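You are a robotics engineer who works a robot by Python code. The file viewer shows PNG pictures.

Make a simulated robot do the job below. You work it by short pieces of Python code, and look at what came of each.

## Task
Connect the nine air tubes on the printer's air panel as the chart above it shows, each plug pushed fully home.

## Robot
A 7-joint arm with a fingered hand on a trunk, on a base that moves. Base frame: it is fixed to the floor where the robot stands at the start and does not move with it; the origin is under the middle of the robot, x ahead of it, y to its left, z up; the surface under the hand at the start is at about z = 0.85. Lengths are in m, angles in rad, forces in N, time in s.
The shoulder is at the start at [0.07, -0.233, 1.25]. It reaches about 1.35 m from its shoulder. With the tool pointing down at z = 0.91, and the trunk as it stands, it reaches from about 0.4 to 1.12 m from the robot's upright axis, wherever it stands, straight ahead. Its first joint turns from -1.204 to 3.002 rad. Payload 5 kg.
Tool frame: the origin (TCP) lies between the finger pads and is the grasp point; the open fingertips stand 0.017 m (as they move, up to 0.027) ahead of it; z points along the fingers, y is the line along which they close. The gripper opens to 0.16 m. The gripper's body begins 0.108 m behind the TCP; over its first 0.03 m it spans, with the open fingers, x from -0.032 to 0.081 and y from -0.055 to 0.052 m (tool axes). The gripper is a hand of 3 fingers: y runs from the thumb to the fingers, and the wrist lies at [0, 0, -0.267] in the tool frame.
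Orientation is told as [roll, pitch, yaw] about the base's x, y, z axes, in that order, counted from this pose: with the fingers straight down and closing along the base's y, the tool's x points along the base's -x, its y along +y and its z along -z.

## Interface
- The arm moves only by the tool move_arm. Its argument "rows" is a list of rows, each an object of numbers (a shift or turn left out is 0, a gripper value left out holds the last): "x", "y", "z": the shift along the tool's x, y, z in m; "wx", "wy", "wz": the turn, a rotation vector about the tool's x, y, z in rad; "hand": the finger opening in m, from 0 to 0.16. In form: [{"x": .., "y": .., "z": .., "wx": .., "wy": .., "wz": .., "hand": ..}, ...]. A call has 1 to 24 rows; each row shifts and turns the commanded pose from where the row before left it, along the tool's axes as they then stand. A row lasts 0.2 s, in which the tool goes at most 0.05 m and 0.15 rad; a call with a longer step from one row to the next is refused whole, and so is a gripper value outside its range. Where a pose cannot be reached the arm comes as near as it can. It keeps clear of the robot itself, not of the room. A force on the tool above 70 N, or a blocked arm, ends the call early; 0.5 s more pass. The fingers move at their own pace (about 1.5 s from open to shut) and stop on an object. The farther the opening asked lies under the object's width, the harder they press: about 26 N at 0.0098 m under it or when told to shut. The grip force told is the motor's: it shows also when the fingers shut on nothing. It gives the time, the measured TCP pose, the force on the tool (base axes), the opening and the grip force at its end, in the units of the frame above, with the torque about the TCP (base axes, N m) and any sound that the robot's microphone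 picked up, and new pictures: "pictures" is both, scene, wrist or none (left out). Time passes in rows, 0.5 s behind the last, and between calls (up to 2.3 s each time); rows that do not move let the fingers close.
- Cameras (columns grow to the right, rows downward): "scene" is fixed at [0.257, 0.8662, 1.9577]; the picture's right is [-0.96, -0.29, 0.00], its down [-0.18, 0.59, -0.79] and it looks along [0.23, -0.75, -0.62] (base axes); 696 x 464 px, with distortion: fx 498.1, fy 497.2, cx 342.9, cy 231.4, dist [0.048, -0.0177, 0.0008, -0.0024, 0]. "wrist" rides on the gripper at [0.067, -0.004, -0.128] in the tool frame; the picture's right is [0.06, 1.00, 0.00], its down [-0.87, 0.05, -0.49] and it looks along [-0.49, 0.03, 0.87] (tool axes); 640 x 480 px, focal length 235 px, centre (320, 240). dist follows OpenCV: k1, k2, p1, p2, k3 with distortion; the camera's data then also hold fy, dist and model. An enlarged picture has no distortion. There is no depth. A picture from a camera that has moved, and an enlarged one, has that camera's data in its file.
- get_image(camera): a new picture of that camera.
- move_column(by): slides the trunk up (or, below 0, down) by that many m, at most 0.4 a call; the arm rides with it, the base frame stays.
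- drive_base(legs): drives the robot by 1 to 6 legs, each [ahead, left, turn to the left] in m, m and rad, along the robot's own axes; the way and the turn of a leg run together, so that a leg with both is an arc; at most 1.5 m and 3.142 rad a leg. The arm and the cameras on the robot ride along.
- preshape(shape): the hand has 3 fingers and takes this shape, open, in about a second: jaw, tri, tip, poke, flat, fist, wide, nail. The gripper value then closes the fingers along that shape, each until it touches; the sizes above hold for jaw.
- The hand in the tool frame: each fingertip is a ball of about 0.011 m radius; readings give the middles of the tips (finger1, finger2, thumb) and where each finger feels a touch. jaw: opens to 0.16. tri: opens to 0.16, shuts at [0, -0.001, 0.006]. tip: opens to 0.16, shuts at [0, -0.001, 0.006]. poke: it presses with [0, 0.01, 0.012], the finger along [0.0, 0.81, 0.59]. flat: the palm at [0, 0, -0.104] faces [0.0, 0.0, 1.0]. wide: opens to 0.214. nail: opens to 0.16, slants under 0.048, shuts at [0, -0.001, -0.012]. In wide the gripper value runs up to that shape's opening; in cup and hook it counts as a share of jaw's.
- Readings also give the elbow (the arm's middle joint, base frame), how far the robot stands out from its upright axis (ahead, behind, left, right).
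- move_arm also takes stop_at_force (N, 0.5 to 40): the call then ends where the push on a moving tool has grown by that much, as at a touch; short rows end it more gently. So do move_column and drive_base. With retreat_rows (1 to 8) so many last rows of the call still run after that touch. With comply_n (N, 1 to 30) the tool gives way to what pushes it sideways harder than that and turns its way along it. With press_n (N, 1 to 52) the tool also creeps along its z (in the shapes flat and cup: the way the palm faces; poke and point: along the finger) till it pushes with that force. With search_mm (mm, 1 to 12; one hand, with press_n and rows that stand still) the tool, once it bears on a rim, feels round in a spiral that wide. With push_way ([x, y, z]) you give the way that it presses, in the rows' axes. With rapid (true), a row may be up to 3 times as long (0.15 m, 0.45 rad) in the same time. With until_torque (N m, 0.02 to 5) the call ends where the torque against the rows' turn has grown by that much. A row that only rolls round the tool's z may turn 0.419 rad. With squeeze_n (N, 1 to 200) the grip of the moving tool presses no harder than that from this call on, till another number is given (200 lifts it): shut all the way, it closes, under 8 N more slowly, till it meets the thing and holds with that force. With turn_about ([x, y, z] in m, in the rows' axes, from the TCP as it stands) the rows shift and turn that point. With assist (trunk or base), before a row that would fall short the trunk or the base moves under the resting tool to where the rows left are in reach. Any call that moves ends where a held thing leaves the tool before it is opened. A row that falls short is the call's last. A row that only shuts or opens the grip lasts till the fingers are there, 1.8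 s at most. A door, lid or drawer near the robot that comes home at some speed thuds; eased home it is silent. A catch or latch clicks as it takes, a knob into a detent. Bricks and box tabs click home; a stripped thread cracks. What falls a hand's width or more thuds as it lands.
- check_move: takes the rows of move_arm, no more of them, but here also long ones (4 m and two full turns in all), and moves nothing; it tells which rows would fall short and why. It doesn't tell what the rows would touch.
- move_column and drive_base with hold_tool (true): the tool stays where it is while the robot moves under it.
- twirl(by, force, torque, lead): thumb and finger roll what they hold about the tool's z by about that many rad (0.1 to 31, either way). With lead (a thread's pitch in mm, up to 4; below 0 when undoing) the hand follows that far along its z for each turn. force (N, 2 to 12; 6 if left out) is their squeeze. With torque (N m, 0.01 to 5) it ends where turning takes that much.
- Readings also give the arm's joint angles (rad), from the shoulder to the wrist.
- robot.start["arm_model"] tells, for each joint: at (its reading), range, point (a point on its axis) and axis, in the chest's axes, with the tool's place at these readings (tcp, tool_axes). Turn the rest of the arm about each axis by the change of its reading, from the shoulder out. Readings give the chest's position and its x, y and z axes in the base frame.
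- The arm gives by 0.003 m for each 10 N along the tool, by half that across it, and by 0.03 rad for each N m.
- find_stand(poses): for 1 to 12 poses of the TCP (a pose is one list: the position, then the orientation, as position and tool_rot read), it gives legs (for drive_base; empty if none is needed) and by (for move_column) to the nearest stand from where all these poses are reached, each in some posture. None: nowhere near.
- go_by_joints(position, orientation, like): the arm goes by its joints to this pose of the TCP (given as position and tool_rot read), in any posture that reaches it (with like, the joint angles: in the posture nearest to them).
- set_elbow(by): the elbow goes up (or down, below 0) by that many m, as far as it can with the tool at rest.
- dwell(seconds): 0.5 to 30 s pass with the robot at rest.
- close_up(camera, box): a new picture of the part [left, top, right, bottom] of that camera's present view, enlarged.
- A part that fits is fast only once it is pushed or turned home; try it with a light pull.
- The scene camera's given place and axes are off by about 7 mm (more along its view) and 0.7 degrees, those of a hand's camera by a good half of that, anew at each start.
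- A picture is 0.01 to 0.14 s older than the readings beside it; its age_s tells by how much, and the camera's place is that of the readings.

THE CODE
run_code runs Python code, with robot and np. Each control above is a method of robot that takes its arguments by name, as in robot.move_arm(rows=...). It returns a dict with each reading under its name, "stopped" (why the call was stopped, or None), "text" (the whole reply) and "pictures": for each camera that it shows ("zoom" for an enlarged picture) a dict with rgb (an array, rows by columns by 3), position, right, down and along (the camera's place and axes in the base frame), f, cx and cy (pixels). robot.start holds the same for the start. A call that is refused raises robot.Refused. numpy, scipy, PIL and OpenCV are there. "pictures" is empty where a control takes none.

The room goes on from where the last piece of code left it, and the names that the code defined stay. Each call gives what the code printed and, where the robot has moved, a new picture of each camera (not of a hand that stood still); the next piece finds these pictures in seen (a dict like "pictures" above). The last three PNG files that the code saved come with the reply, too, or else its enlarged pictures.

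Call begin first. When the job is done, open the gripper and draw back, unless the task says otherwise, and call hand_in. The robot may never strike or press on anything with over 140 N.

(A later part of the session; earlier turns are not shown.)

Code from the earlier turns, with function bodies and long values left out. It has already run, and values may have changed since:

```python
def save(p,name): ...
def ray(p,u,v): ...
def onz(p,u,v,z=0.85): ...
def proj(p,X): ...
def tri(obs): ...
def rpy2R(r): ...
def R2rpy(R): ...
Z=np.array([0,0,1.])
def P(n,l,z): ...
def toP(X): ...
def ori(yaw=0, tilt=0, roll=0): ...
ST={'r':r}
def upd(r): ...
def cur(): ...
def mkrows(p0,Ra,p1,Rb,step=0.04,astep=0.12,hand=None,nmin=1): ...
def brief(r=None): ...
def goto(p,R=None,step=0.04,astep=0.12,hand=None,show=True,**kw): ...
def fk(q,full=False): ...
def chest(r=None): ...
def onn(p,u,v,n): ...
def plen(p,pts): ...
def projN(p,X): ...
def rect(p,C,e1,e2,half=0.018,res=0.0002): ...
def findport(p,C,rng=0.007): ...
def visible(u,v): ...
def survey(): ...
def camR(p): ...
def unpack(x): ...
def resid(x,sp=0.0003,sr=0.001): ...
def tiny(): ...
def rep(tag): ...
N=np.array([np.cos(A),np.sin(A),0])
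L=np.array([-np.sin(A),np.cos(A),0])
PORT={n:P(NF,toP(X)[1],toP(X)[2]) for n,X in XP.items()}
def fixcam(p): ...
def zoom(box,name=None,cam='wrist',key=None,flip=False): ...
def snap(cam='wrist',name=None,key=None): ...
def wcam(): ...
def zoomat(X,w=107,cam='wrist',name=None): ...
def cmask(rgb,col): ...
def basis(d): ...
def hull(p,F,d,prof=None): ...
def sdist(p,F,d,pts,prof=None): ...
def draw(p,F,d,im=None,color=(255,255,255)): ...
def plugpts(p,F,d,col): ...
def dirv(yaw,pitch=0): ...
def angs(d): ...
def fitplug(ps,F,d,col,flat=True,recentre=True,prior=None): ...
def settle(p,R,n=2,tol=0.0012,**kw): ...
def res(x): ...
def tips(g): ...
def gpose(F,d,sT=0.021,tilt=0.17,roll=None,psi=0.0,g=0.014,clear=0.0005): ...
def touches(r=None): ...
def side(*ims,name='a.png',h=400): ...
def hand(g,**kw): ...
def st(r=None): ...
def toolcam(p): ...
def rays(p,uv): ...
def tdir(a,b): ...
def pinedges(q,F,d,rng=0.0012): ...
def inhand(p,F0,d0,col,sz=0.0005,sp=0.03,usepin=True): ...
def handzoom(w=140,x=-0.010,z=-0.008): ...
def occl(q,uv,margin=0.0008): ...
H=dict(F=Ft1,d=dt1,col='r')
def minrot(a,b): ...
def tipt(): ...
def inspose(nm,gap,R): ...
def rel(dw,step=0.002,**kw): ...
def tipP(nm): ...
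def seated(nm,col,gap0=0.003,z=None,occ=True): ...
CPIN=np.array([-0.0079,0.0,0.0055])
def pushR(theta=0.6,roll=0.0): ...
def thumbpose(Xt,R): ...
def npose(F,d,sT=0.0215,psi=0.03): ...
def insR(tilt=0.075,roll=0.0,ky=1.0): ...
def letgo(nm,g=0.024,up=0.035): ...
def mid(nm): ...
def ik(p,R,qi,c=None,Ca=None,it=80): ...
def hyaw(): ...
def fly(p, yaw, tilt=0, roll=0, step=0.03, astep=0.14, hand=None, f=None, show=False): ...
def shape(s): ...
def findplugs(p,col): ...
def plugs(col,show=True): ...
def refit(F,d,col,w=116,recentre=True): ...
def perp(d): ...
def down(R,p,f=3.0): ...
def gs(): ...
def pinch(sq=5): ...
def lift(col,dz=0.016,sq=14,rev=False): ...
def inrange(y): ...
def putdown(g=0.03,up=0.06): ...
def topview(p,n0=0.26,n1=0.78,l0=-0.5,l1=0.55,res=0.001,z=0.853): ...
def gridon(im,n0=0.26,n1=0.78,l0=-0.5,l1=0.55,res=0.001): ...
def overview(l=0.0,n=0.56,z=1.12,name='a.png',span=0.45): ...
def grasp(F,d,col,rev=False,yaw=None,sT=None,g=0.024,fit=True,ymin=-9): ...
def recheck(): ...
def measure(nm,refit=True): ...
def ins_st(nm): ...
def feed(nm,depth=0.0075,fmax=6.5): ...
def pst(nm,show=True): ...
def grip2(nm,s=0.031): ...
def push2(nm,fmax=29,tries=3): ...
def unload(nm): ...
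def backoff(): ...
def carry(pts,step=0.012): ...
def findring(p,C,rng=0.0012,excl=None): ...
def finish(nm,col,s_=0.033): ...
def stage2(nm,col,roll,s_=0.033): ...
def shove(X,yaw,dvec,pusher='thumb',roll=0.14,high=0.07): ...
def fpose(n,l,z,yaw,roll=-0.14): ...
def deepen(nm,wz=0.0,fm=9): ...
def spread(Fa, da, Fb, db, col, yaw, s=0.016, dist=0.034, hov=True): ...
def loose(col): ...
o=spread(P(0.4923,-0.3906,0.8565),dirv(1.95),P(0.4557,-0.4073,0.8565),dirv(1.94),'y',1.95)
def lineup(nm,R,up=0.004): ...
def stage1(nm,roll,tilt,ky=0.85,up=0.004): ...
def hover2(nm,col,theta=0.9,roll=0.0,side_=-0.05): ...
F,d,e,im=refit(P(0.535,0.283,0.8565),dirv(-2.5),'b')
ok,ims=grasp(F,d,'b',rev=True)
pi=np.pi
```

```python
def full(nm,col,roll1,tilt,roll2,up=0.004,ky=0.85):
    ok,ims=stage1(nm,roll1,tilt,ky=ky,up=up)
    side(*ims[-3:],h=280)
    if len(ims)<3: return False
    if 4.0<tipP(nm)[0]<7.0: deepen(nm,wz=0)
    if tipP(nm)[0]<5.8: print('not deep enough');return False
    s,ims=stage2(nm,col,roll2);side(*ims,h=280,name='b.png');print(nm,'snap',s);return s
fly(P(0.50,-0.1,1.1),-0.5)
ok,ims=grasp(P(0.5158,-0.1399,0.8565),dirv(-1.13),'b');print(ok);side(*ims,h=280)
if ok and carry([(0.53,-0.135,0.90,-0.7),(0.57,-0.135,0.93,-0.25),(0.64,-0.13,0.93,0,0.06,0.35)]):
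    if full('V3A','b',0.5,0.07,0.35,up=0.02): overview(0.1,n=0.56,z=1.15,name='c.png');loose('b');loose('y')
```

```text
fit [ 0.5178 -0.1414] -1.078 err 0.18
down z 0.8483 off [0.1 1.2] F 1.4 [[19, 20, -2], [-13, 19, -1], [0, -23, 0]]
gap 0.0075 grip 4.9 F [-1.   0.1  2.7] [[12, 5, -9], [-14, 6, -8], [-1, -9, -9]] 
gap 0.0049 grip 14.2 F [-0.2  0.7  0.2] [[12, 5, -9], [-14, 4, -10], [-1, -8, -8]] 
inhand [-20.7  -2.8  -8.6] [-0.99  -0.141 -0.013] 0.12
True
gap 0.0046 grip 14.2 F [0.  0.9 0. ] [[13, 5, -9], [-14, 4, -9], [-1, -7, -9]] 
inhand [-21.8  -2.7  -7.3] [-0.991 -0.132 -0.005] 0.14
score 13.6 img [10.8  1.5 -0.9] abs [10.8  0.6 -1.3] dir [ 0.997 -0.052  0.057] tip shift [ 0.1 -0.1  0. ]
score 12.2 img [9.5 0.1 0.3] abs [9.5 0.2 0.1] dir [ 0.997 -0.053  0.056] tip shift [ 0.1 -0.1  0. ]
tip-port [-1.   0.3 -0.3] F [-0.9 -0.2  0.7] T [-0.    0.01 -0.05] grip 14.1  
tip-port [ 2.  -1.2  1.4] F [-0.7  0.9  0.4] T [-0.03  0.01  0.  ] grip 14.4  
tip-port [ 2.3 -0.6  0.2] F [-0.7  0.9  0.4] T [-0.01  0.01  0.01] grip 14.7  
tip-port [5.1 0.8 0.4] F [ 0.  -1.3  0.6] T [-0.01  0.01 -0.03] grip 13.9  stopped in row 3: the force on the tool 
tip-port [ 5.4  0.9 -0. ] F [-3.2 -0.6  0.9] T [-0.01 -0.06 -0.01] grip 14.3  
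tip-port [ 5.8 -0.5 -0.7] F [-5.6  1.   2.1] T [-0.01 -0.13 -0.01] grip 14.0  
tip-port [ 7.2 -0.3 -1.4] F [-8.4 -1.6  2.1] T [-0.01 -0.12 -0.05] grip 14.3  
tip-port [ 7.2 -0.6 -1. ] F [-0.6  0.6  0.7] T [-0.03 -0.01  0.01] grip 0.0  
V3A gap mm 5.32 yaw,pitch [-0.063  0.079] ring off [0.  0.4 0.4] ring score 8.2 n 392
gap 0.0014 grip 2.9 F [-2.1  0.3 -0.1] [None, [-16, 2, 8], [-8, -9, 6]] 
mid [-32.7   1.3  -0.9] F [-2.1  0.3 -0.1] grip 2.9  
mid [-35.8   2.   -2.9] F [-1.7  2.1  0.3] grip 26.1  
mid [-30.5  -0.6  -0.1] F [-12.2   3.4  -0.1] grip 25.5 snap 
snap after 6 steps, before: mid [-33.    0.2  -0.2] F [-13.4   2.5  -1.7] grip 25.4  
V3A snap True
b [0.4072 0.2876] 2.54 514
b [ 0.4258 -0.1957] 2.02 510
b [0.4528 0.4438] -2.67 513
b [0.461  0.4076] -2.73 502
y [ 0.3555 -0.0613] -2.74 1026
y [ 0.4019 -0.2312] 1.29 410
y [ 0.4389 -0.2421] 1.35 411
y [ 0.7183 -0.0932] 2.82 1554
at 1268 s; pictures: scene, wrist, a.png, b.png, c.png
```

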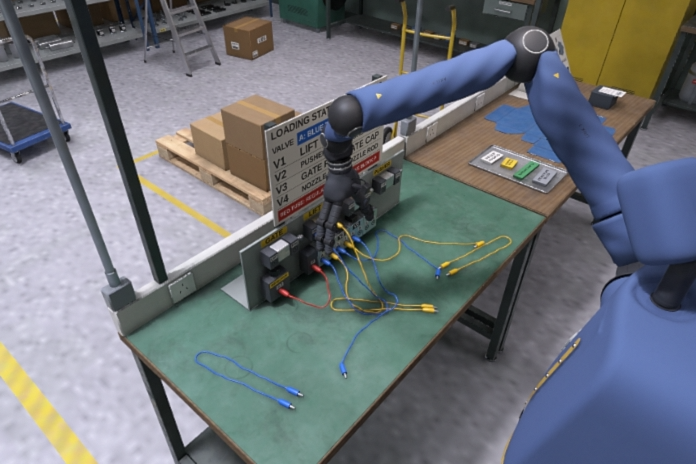

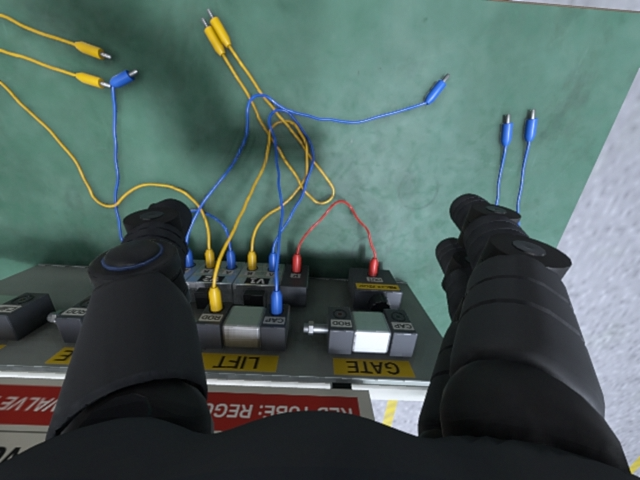

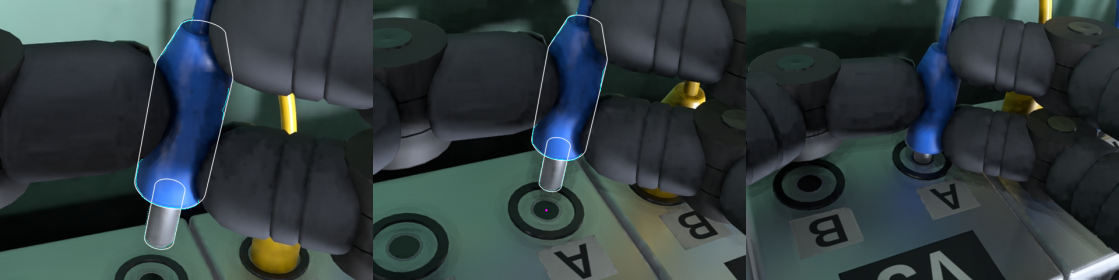

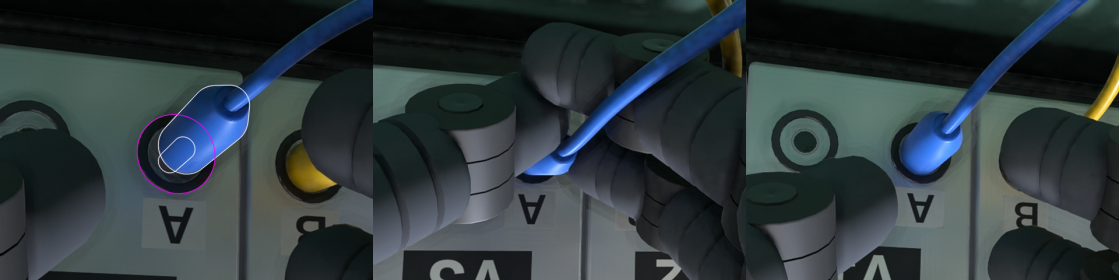

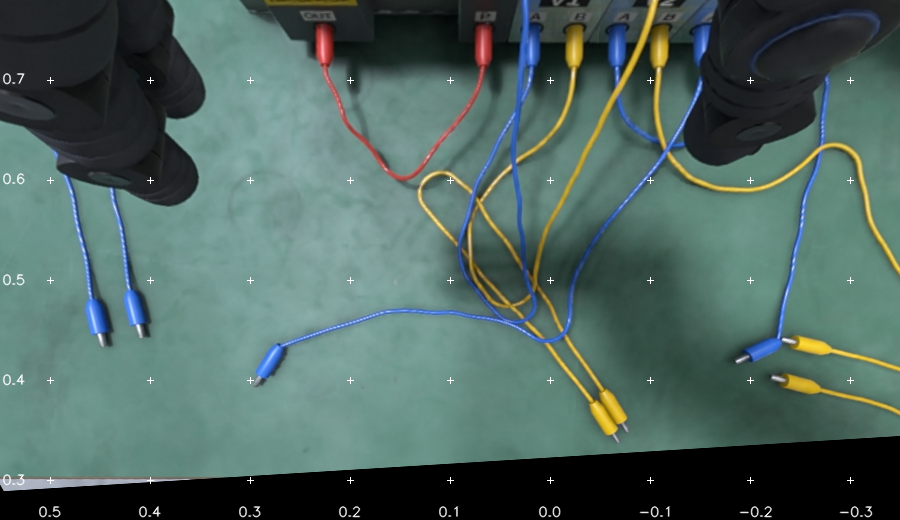

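```python
fly(P(0.44,0.26,1.0),2.5)
F,d,e,im=refit(P(0.4072,0.2876,0.8565),dirv(2.54),'b')
ok,ims=grasp(F,d,'b',sT=0.020);print(ok);side(*ims,h=280)
if ok and carry([(0.43,0.27,0.89,2.1),(0.49,0.22,0.95,1.3),(0.55,0.165,1.0,0.5),(0.61,0.145,1.015,0)]):
    H['side']=0.04
    if full('GR','b',0.0,0.01,0.0,ky=0.9): overview(0.0,n=0.55,z=1.16,name='c.png');loose('y')
```

```text
fit [0.4057 0.2856] 2.573 err 0.13
fit [0.4061 0.2858] 2.576 err 0.14
down z 0.8479 off [ 0.9 -1. ] F 2.7 [[16, 19, -2], [-12, 20, -1], [0, -24, -1]]
gap 0.0086 grip 5.0 F [0.6 0.3 3.4] [[13, 5, -7], [-15, 7, -8], [0, -12, -7]] 
gap 0.0054 grip 14.4 F [-0.   0.3 -0.8] [[14, 4, -10], [-15, 5, -10], [0, -8, -9]] 
inhand [-21.   -1.7  -8.5] [-0.999 -0.048 -0.014] 0.1
True
gap 0.0038 grip 9.7 F [-0.4  0.2  0.7] [[12, 3, -8], [-14, 5, -9], [-1, -8, -9]] 
inhand [-21.7  -2.2  -8. ] [-0.998 -0.054 -0.041] 0.14
score 10.8 img [9.2 0.3 2. ] abs [9.2 0.3 2.8] dir [ 0.999 -0.009  0.048] tip shift [ 0.3 -0.2  0.1]
score 12.8 img [ 9.4 -0.3  0.5] abs [ 9.4 -0.8  0.7] dir [ 0.999 -0.008  0.047] tip shift [ 0.2 -0.1  0.1]
tip-port [-1.2  1.2 -1.5] F [-0.3 -0.3  0.4] T [-0.03  0.01 -0.02] grip 9.6  
tip-port [2.3 0.  1.4] F [-2.  -2.1 -0.6] T [-0.02  0.04 -0.03] grip 10.2  
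tip-port [4.4 1.6 0.6] F [-2.3 -1.8 -0.7] T [-0.01 -0.   -0.05] grip 9.4  stopped in row 3: the force on the tool 
tip-port [4.5 3.5 1. ] F [-2.8 -1.3  0.4] T [-0.04 -0.03 -0.01] grip 4.5  stopped in row 3: the force on the tool 
tip-port [5.  3.3 1.1] F [-5.8 -0.8  0.3] T [-0.03 -0.03 -0.01] grip 5.4  
tip-port [6.2 2.6 1.4] F [-4.2 -0.5  1.1] T [-0.02 -0.05  0.04] grip 11.9  
tip-port [6.6 2.4 1.5] F [-6.  -1.7 -0.5] T [-0.01 -0.04 -0.07] grip 14.4  
tip-port [6.8 2.9 2.7] F [-10.3  -3.    1.2] T [-0.   -0.07 -0.06] grip 14.1  
tip-port [7.4 3.5 3. ] F [ 0.3 -0.5  0.5] T [-0.04  0.02 -0.02] grip 0.0  
GR gap mm 7.18 yaw,pitch [-0.031  0.046] ring off [-0.  -1.   0.6] ring score 4.9 n 349
gap 0.0001 grip 4.7 F [ 0.6 -1.2 -0.8] [None, [-14, 4, 10], [-6, -5, 8]] 
mid [-36.3  -0.1  -1.6] F [ 0.6 -1.2 -0.8] grip 4.7  
mid [-38.5   2.2  -0.6] F [2.3 2.  1.3] grip 25.3  
mid [-31.1   0.6   0.2] F [-11.8   4.3   1.1] grip 26.3 snap 
snap after 5 steps, before: mid [-32.7   0.7   0.8] F [-9.1  4.8 -0.7] grip 25.8  
GR snap True
y [ 0.3556 -0.06  ] -2.8 957
y [ 0.4014 -0.2318] 1.29 436
y [ 0.3963 -0.4494] -1.91 578
y [ 0.439  -0.2418] 1.35 407
y [ 0.7059 -0.0172] -3.07 1591
at 1357 s; pictures: scene, wrist, a.png, b.png, c.png
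```

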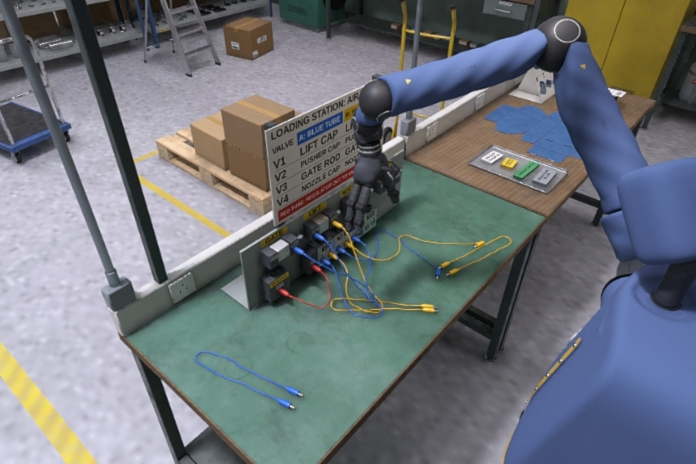

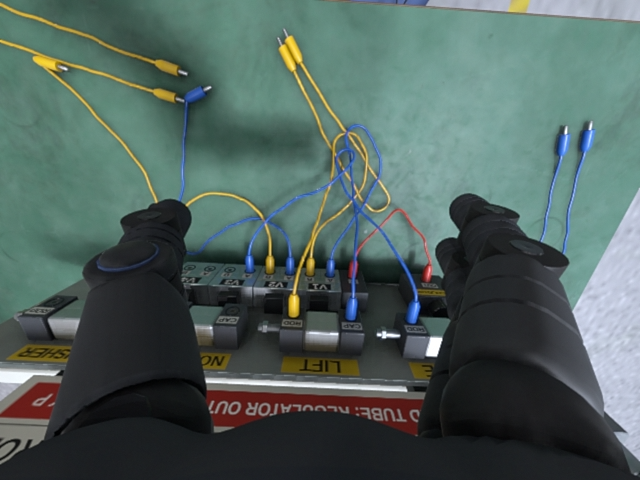

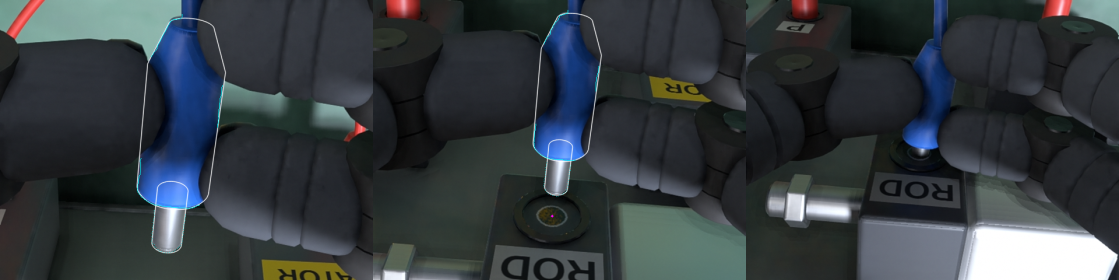

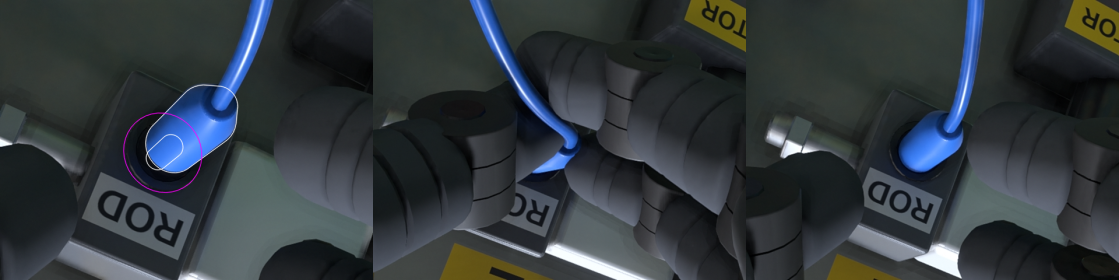

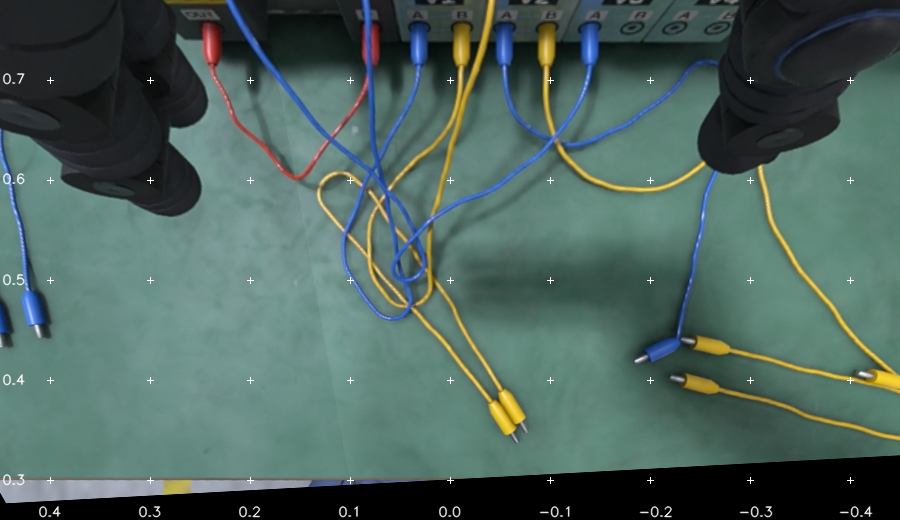

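```python
fly(P(0.50,0.04,1.10),0,-0.1)
z=zoomat(P(0.52,0.05,0.86),w=170);a=z['rgb'][::-1,::-1]
zs=zoomat(P(0.53,0.05,0.88),w=100,cam='scene')
side(a.copy(),zs,h=600)
```

```text
at 1358 s; pictures: scene, wrist, a.png
```

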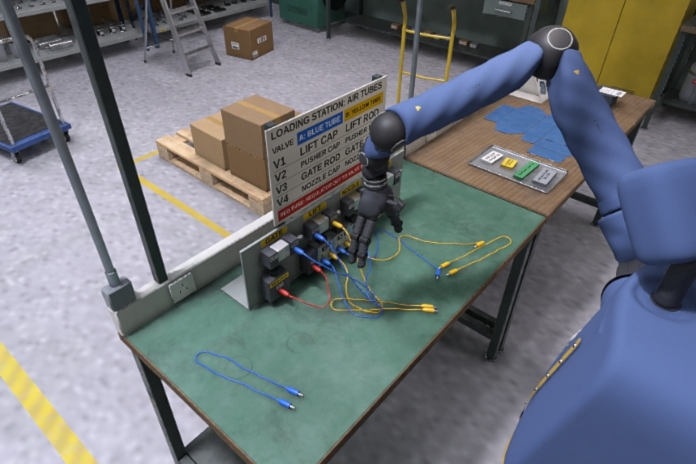

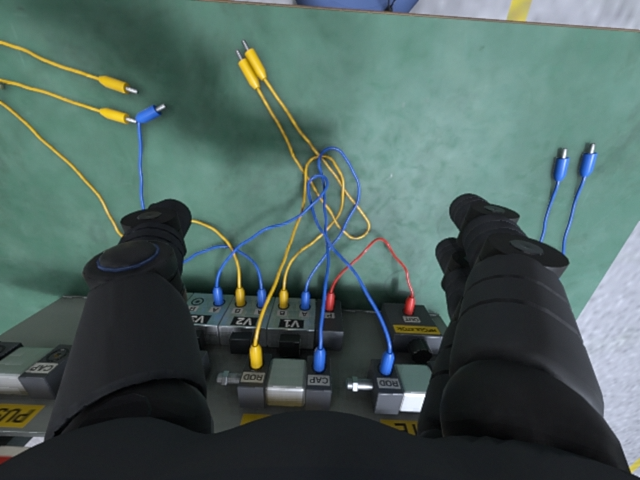

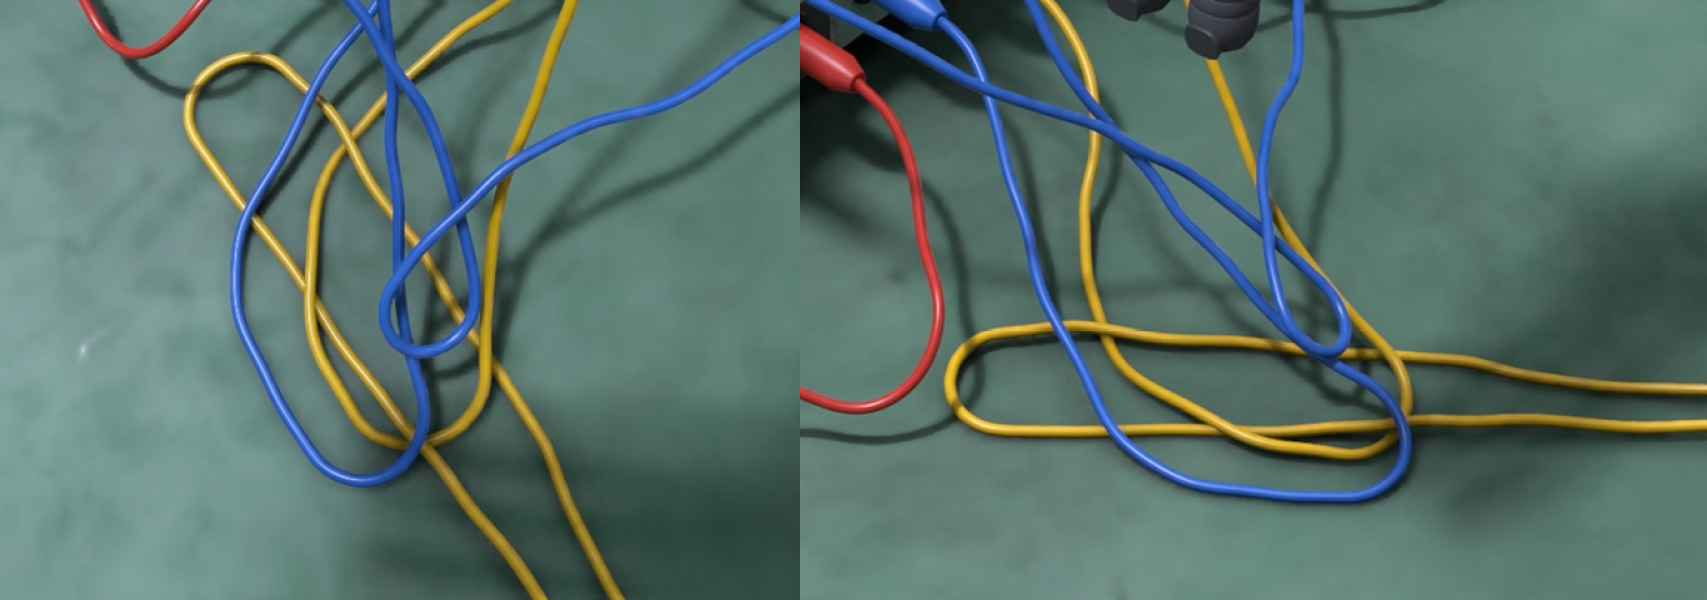

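```python
fly(P(0.47,-0.18,1.02),0)
print(shove(P(0.468,-0.258,0),0.1,0.085*L+0.005*N))
fly(P(0.45,-0.24,0.98),1.35);loose('b');loose('y');tiny()
```

```text
tip z 0.8602
True
b [ 0.4331 -0.1211] 2.14 446
b [0.58   0.0962] -0.26 617
y [ 0.2273 -0.2062] -0.48 478
y [ 0.2098 -0.1438] 1.9 1666
y [ 0.3879 -0.0464] 0.54 826
y [ 0.4014 -0.2302] 1.32 440
y [ 0.439  -0.2412] 1.36 422
y [0.58   0.0747] 0.4 367
at 1379 s; pictures: scene, wrist, t.png
```

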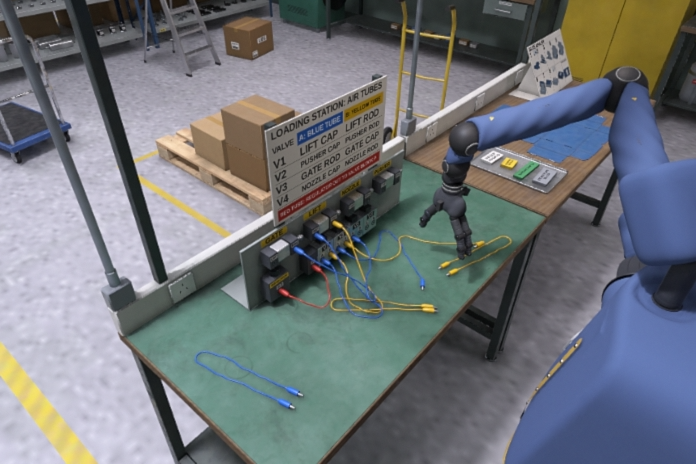

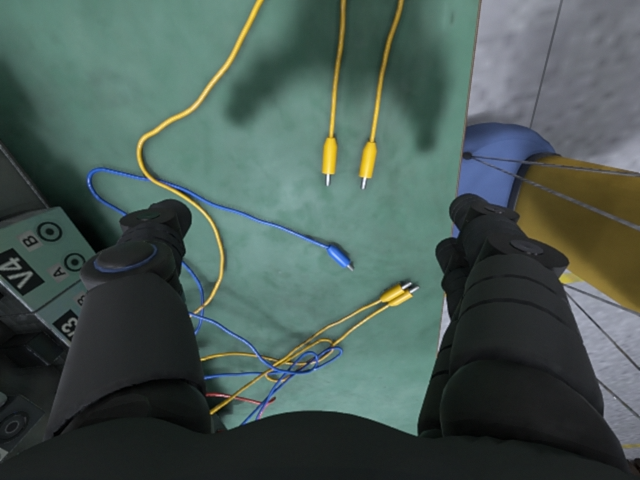

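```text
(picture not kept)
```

```python
import inspect
overview(-0.2,name='a.png')
print(loose('y'));print(loose('b'))
```

```text
y [ 0.3574 -0.0582] -2.88 1015
y [ 0.4029 -0.2312] 1.32 435
y [ 0.398  -0.4484] -1.93 547
y [ 0.4411 -0.2415] 1.32 432
y [ 0.7177 -0.0719] -3.12 845
None
b [ 0.4357 -0.1224] 2.17 440
None
at 1381 s; pictures: scene, wrist, a.png
```

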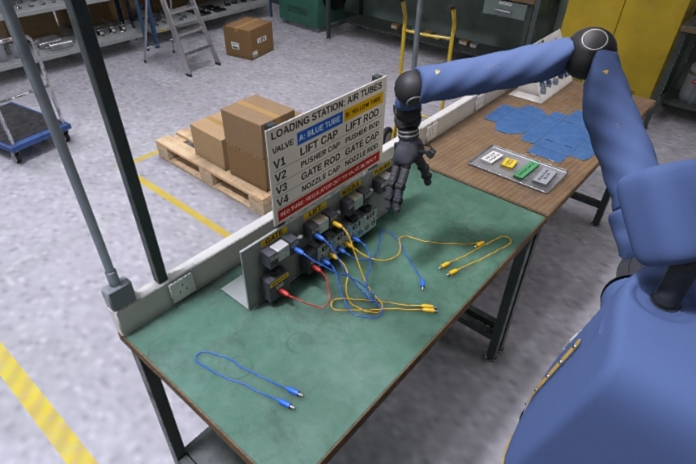

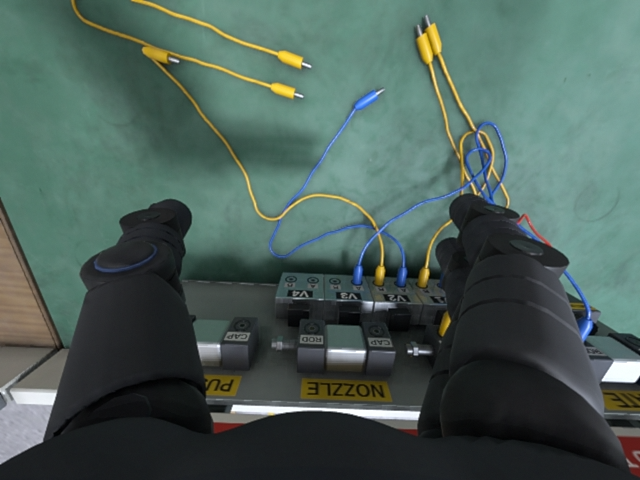

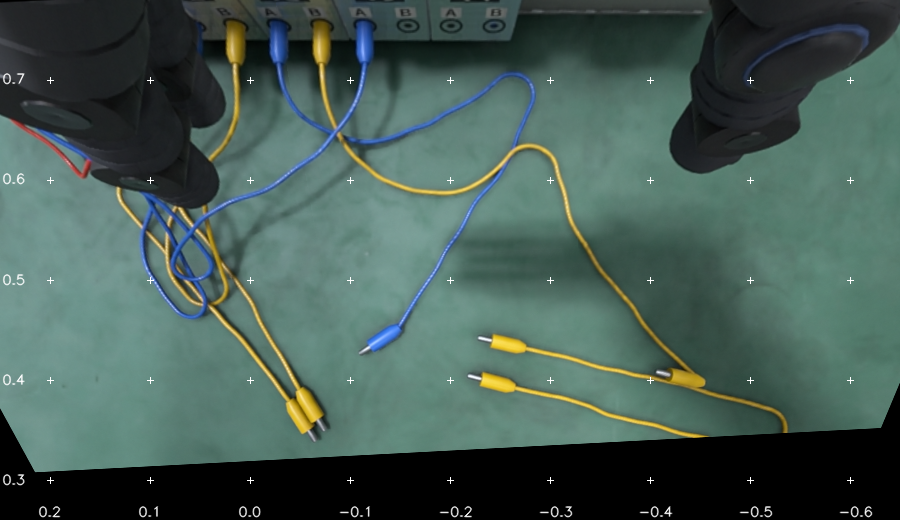

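```python
H['side']=-0.05
zb=0.8565
Fa=P(0.4400,-0.2413,zb);Fb=P(0.402,-0.2306,zb)
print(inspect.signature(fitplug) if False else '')
res=spread(Fa,dirv(1.35),Fb,dirv(1.32),'y',1.35)
print(res and (toP(res[0]),angs(res[1])))
```

```text
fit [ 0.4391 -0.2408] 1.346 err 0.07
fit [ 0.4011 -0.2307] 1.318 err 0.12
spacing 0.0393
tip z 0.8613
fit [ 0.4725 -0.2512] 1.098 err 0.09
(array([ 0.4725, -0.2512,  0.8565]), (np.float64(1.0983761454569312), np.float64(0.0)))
at 1398 s; pictures: scene, wrist, 1431_zoom.png, 1432_zoom.png, 1443_zoom.png
```

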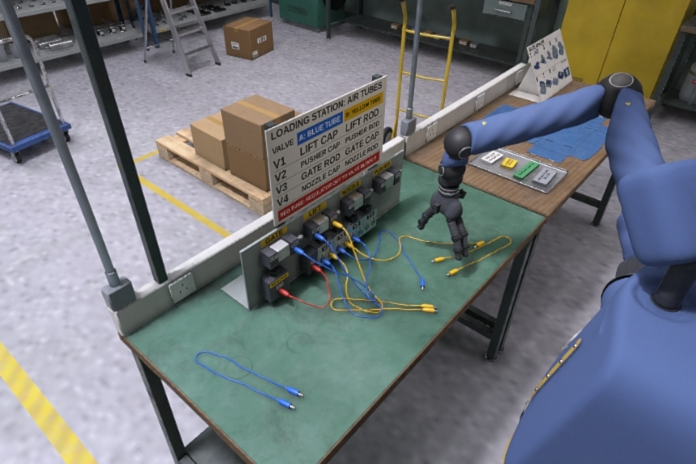

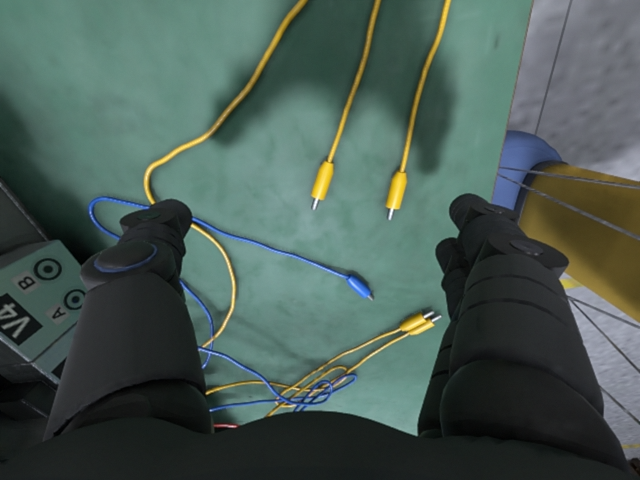

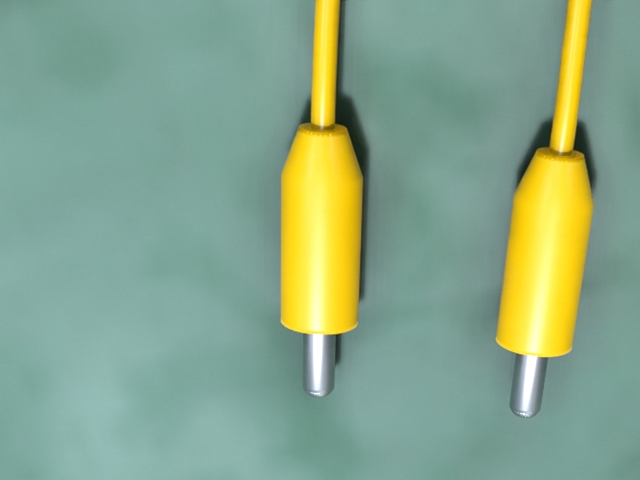

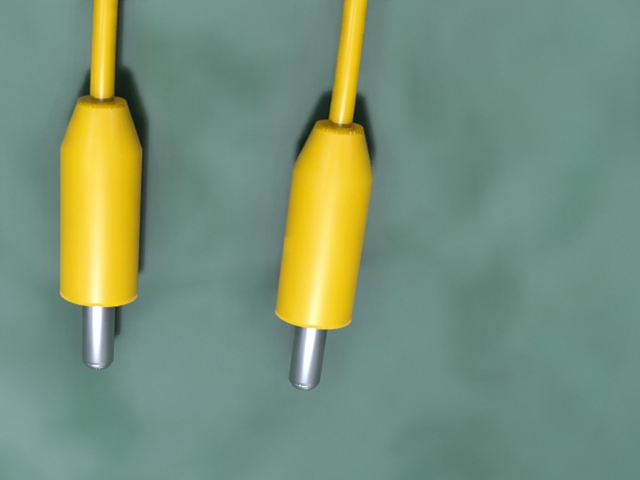

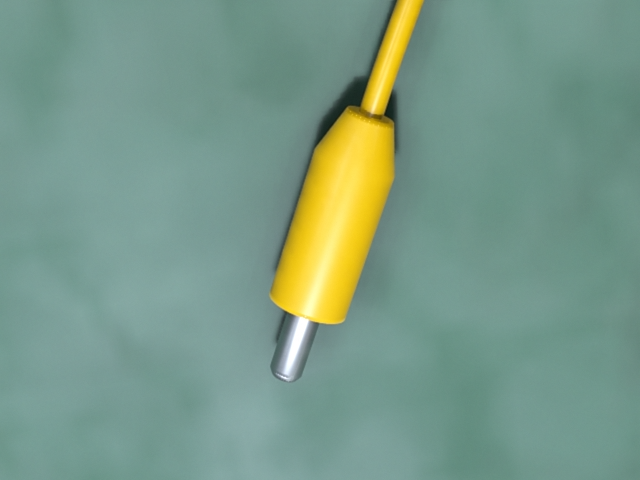

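```python
F,d=res
ok,ims=grasp(F,d,'y');print(ok);side(*ims,h=320)
```

```text
fit [ 0.4728 -0.2524] 1.098 err 0.14
down z 0.8491 off [-2.7  1.1] F 4.8 [None, [-16, 16, -1], [1, -24, -2]]
gap 0.0087 grip 5.0 F [0.9 0.6 2.7] [[14, 5, -10], [-15, 7, -8], [-1, -10, -8]] 
gap 0.0057 grip 13.3 F [-0.5 -0.2  1.3] [[13, 4, -10], [-14, 4, -9], [-1, -7, -12]] 
inhand [-21.5  -2.3  -9.2] [-0.996 -0.094 -0.012] 0.12
True
at 1411 s; pictures: scene, wrist, a.png
```

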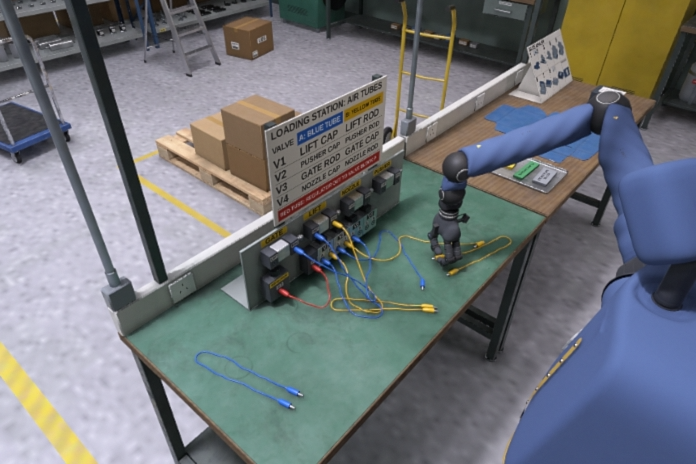

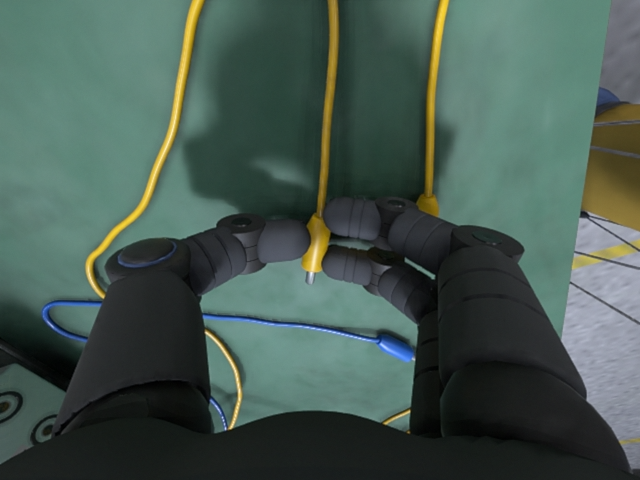

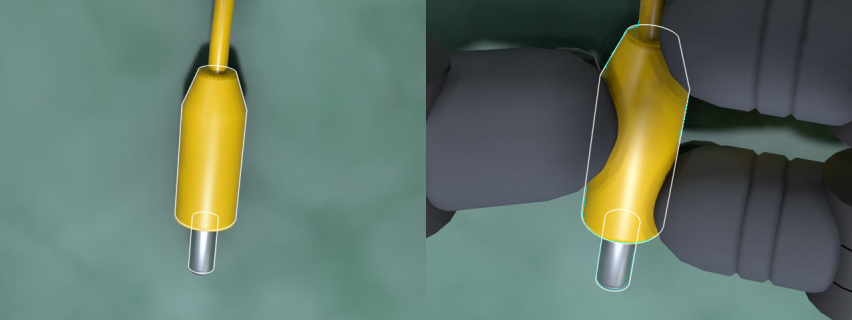

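```python
ok=carry([(0.48,-0.25,0.90,1.05),(0.55,-0.21,0.935,0.55,0.03,0.15),(0.64,-0.168,0.935,0,0.06,0.35)])
print(ok)
if ok: print(full('V3B','y',0.5,0.07,0.35,up=0.02))
```

```text
gap 0.0053 grip 10.1 F [1.  0.5 0. ] [[13, 4, -8], [-14, 4, -10], [-1, -7, -11]] 
True
inhand [-22.2  -2.2  -8.1] [-0.996 -0.087 -0.021] 0.15
score 13.6 img [ 9.7 -0.8  1.8] abs [ 9.7 -1.4  0.7] dir [ 0.996 -0.049  0.073] tip shift [-0.1  0.1  0.2]
score 12.9 img [ 9.7 -0.2  0.4] abs [ 9.7  0.2 -0.5] dir [ 0.996 -0.052  0.074] tip shift [-0.   0.1  0.2]
tip-port [-0.9 -0.1 -1.3] F [0.3 0.5 0.9] T [ 0.02 -0.02  0.  ] grip 9.2  
tip-port [-1.3  1.4  0.5] F [-0.4 -0.6  1. ] T [ 0.02 -0.   -0.02] grip 9.8  
tip-port [ 3.8  1.2 -0.1] F [-3.2 -0.3  1.2] T [-0.03 -0.09  0.01] grip 13.9  
tip-port [4.3 1.1 0. ] F [-2.6  0.3  0.7] T [-0.02 -0.02 -0.01] grip 14.0  stopped in row 3: the force on the tool 
tip-port [ 5.   0.2 -0.5] F [-7.  -0.2 -0.8] T [-0.01 -0.08 -0.02] grip 13.5  
tip-port [ 5.1  0.2 -0.7] F [-7.   1.6  0.4] T [-0.01 -0.07 -0.01] grip 14.4  
tip-port [ 5.6  0.1 -0.8] F [-10.6   1.4   1. ] T [-0.04 -0.11 -0.01] grip 14.4  
not deep enough
False
at 1436 s; pictures: scene, wrist, a.png
```

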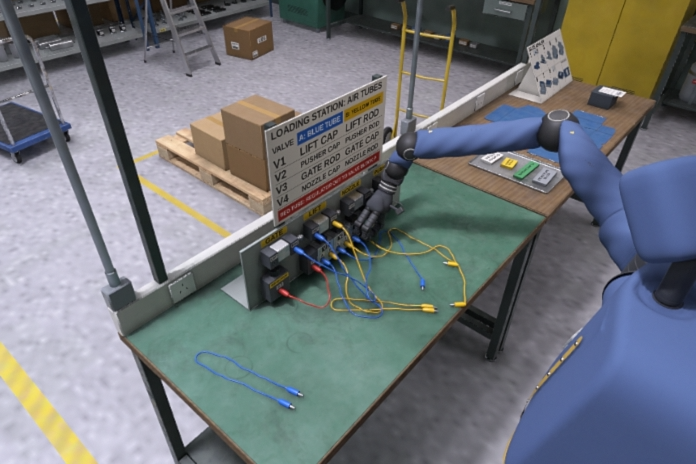

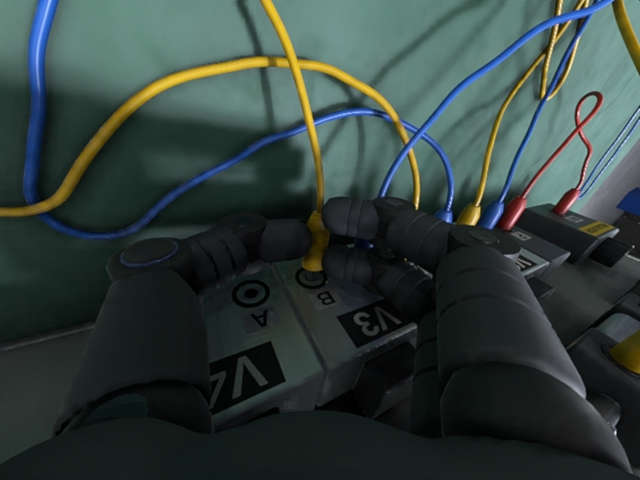

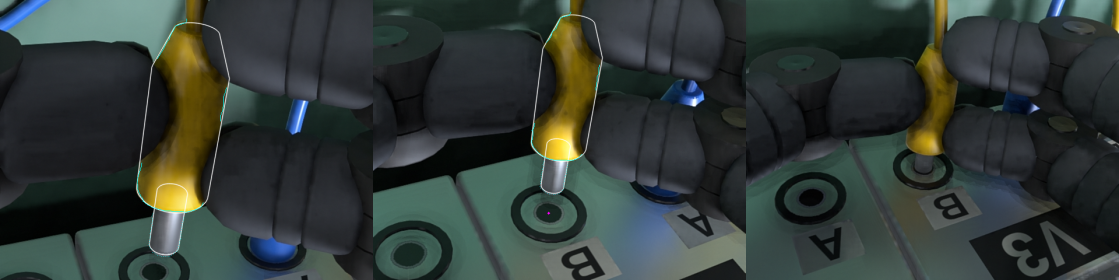

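```python
print(touches());gs();ins_st('V3B')
side(handzoom(w=140,x=-0.022),zoomat(PORT['V3B']-0.02*N,w=70,cam='scene')['rgb'],h=420)
```

```text
{'touch': [[0.012, 0.0035, -0.0055], [-0.0158, 0.0028, -0.0098], [-0.0012, -0.0074, -0.0098]]}
gap 0.0039 grip 14.4 F [-10.6   1.4   1. ] [[12, 4, -6], [-16, 3, -10], [-1, -7, -10]] 
tip-port [ 5.6  0.1 -0.8] F [-10.6   1.4   1. ] T [-0.04 -0.11 -0.01] grip 14.4
at 1436 s; pictures: a.png
```

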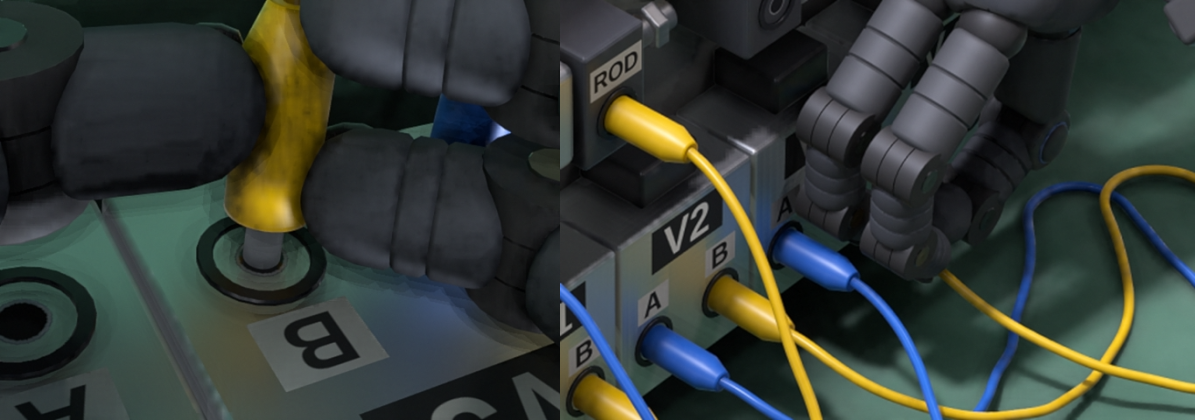

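```python
deepen('V3B',wz=-0.04)
if tipP('V3B')[0]>5.4:
    s,ims=stage2('V3B','y',0.35);side(*ims,h=280,name='b.png');print('snap',s)
```

```text
tip-port [ 5.5 -0.3  0.6] F [-11.7   1.5   0.7] T [-0.01 -0.09 -0.03] grip 14.0  
tip-port [ 4.7  1.7 -0.3] F [-0.5 -0.3 -0.8] T [-0.03 -0.01  0.01] grip 0.1  
V3B gap mm 7.52 yaw,pitch [-0.021  0.093] ring off [-0.  -0.2  0.6] ring score 8.8 n 353
gap 0.0033 grip 5.7 F [ 0.4 -0.8 -0.1] [None, [-14, 6, 8], [-8, -6, 6]] 
mid [-36.7   1.3  -3.1] F [ 0.4 -0.8 -0.1] grip 5.7  
mid [-39.9   2.6  -2.6] F [1.4 0.4 0.5] grip 26.2  
mid [-29.6   1.4  -1.4] F [-9.6  2.4 -0.9] grip 26.1 snap 
snap after 5 steps, before: mid [-34.    1.2  -0.1] F [-11.8   3.3  -0.3] grip 25.8  
snap True
at 1478 s; pictures: scene, wrist, b.png
```

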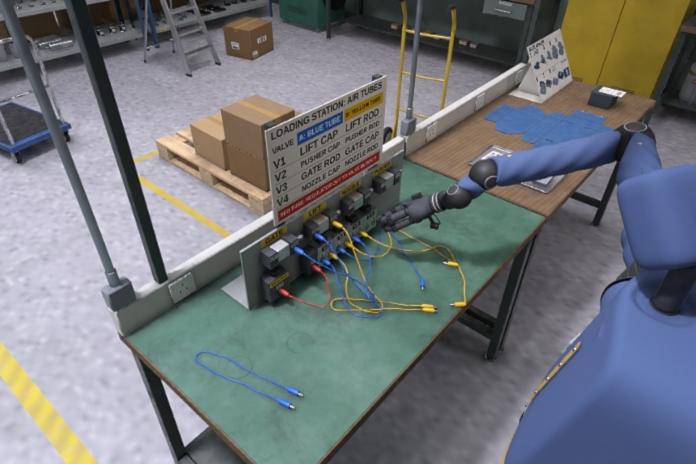

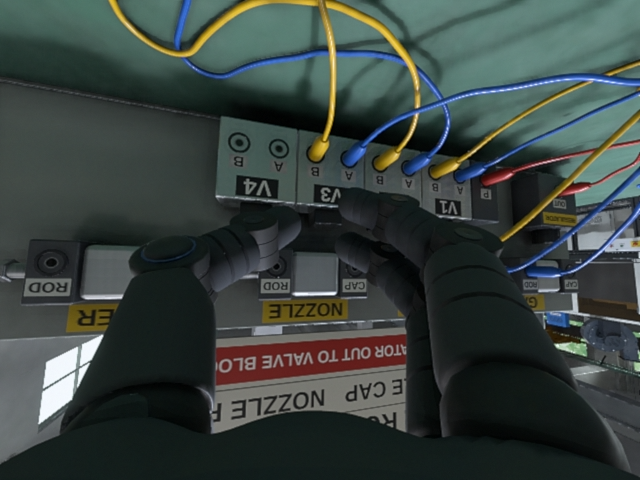

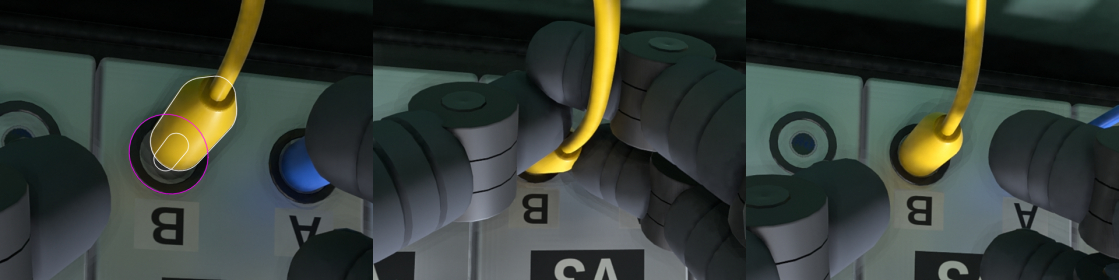

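```python
overview(-0.15,n=0.48,name='a.png')
loose('y');loose('b')
```

```text
y [ 0.3176 -0.122 ] 0.83 415
y [ 0.3584 -0.0665] -2.33 764
y [ 0.4322 -0.271 ] 0.57 592
b [ 0.4357 -0.1231] 2.16 429
at 1480 s; pictures: scene, wrist, a.png
```

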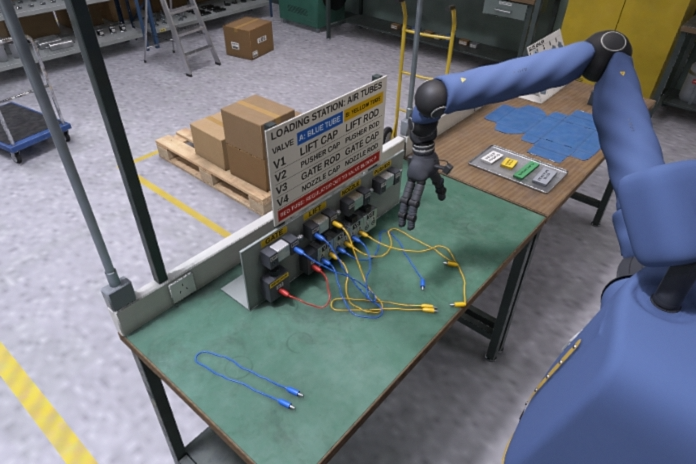

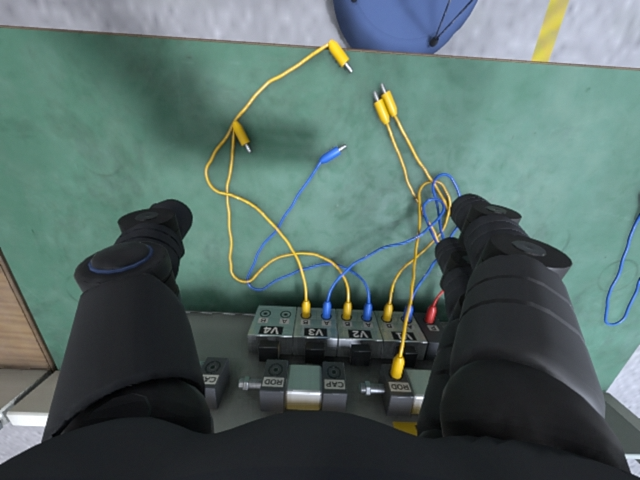

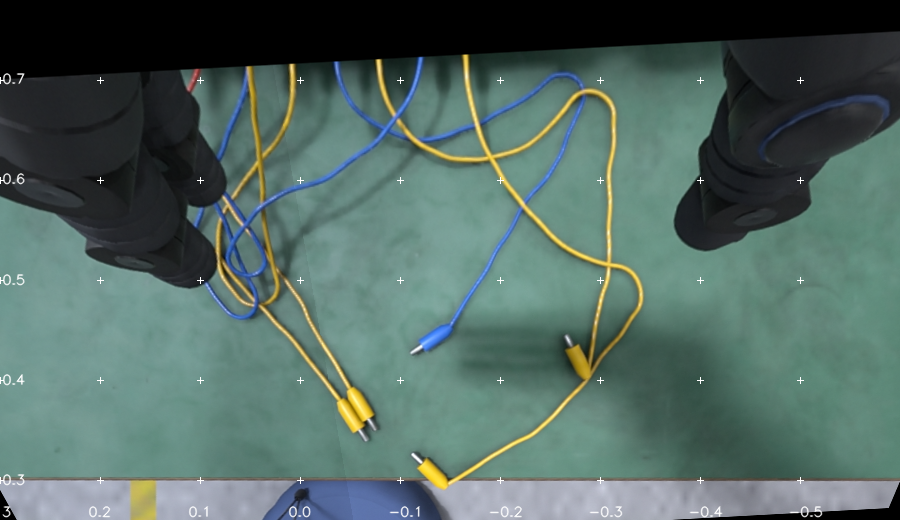

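```python
fly(P(0.36,-0.15,0.97),1.57,hand=0.16)
F,d,e,im=refit(P(0.3176,-0.122,zb),dirv(0.83),'y')
z=zoomat(F-0.02*d,w=260)
side(im,z['rgb'],h=420)
print(ST['r']['text'] if 'text' in ST['r'] else ST['r'])
```

```text
fit [ 0.3181 -0.1215] 0.801 err 0.07
clock: 1483.2
position: [0.2734, -0.2797, 0.9665]
tool_rot: [0.0, -0.001, 1.158]
force: [0.3, -0.5, 0.4]
wrist_torque: [0.02, -0.03, 0.01]
finger_gap: 0.1588
grip_force: 0.0
shape: jaw
fingertips: [[0.0149, 0.091, 0.0056], [-0.0147, 0.0906, 0.0054], [0.0, -0.092, 0.0037]]
joint angles: [2.255, 0.864, -2.243, 2.349, -1.19, 0.215, -0.202]
elbow: [-0.0293, -0.5408, 1.4746]
joints allow a turn about the tool's z of: [3.142, -2.793]
trunk travel left (down, up): [-0.638, 0.302]
robot x, y, heading: [-0.1167, 0.201, -0.425]
stands out: [0.66, 0.28, 0.28, 0.743]
chest position: [-0.1164, 0.195, 1.2487]
chest axes: [[0.9108, -0.4128, -0.0035], [0.4128, 0.9108, 0.0045], [0.0014, -0.0055, 1.0]]
at 1483 s; pictures: scene, wrist, a.png
```

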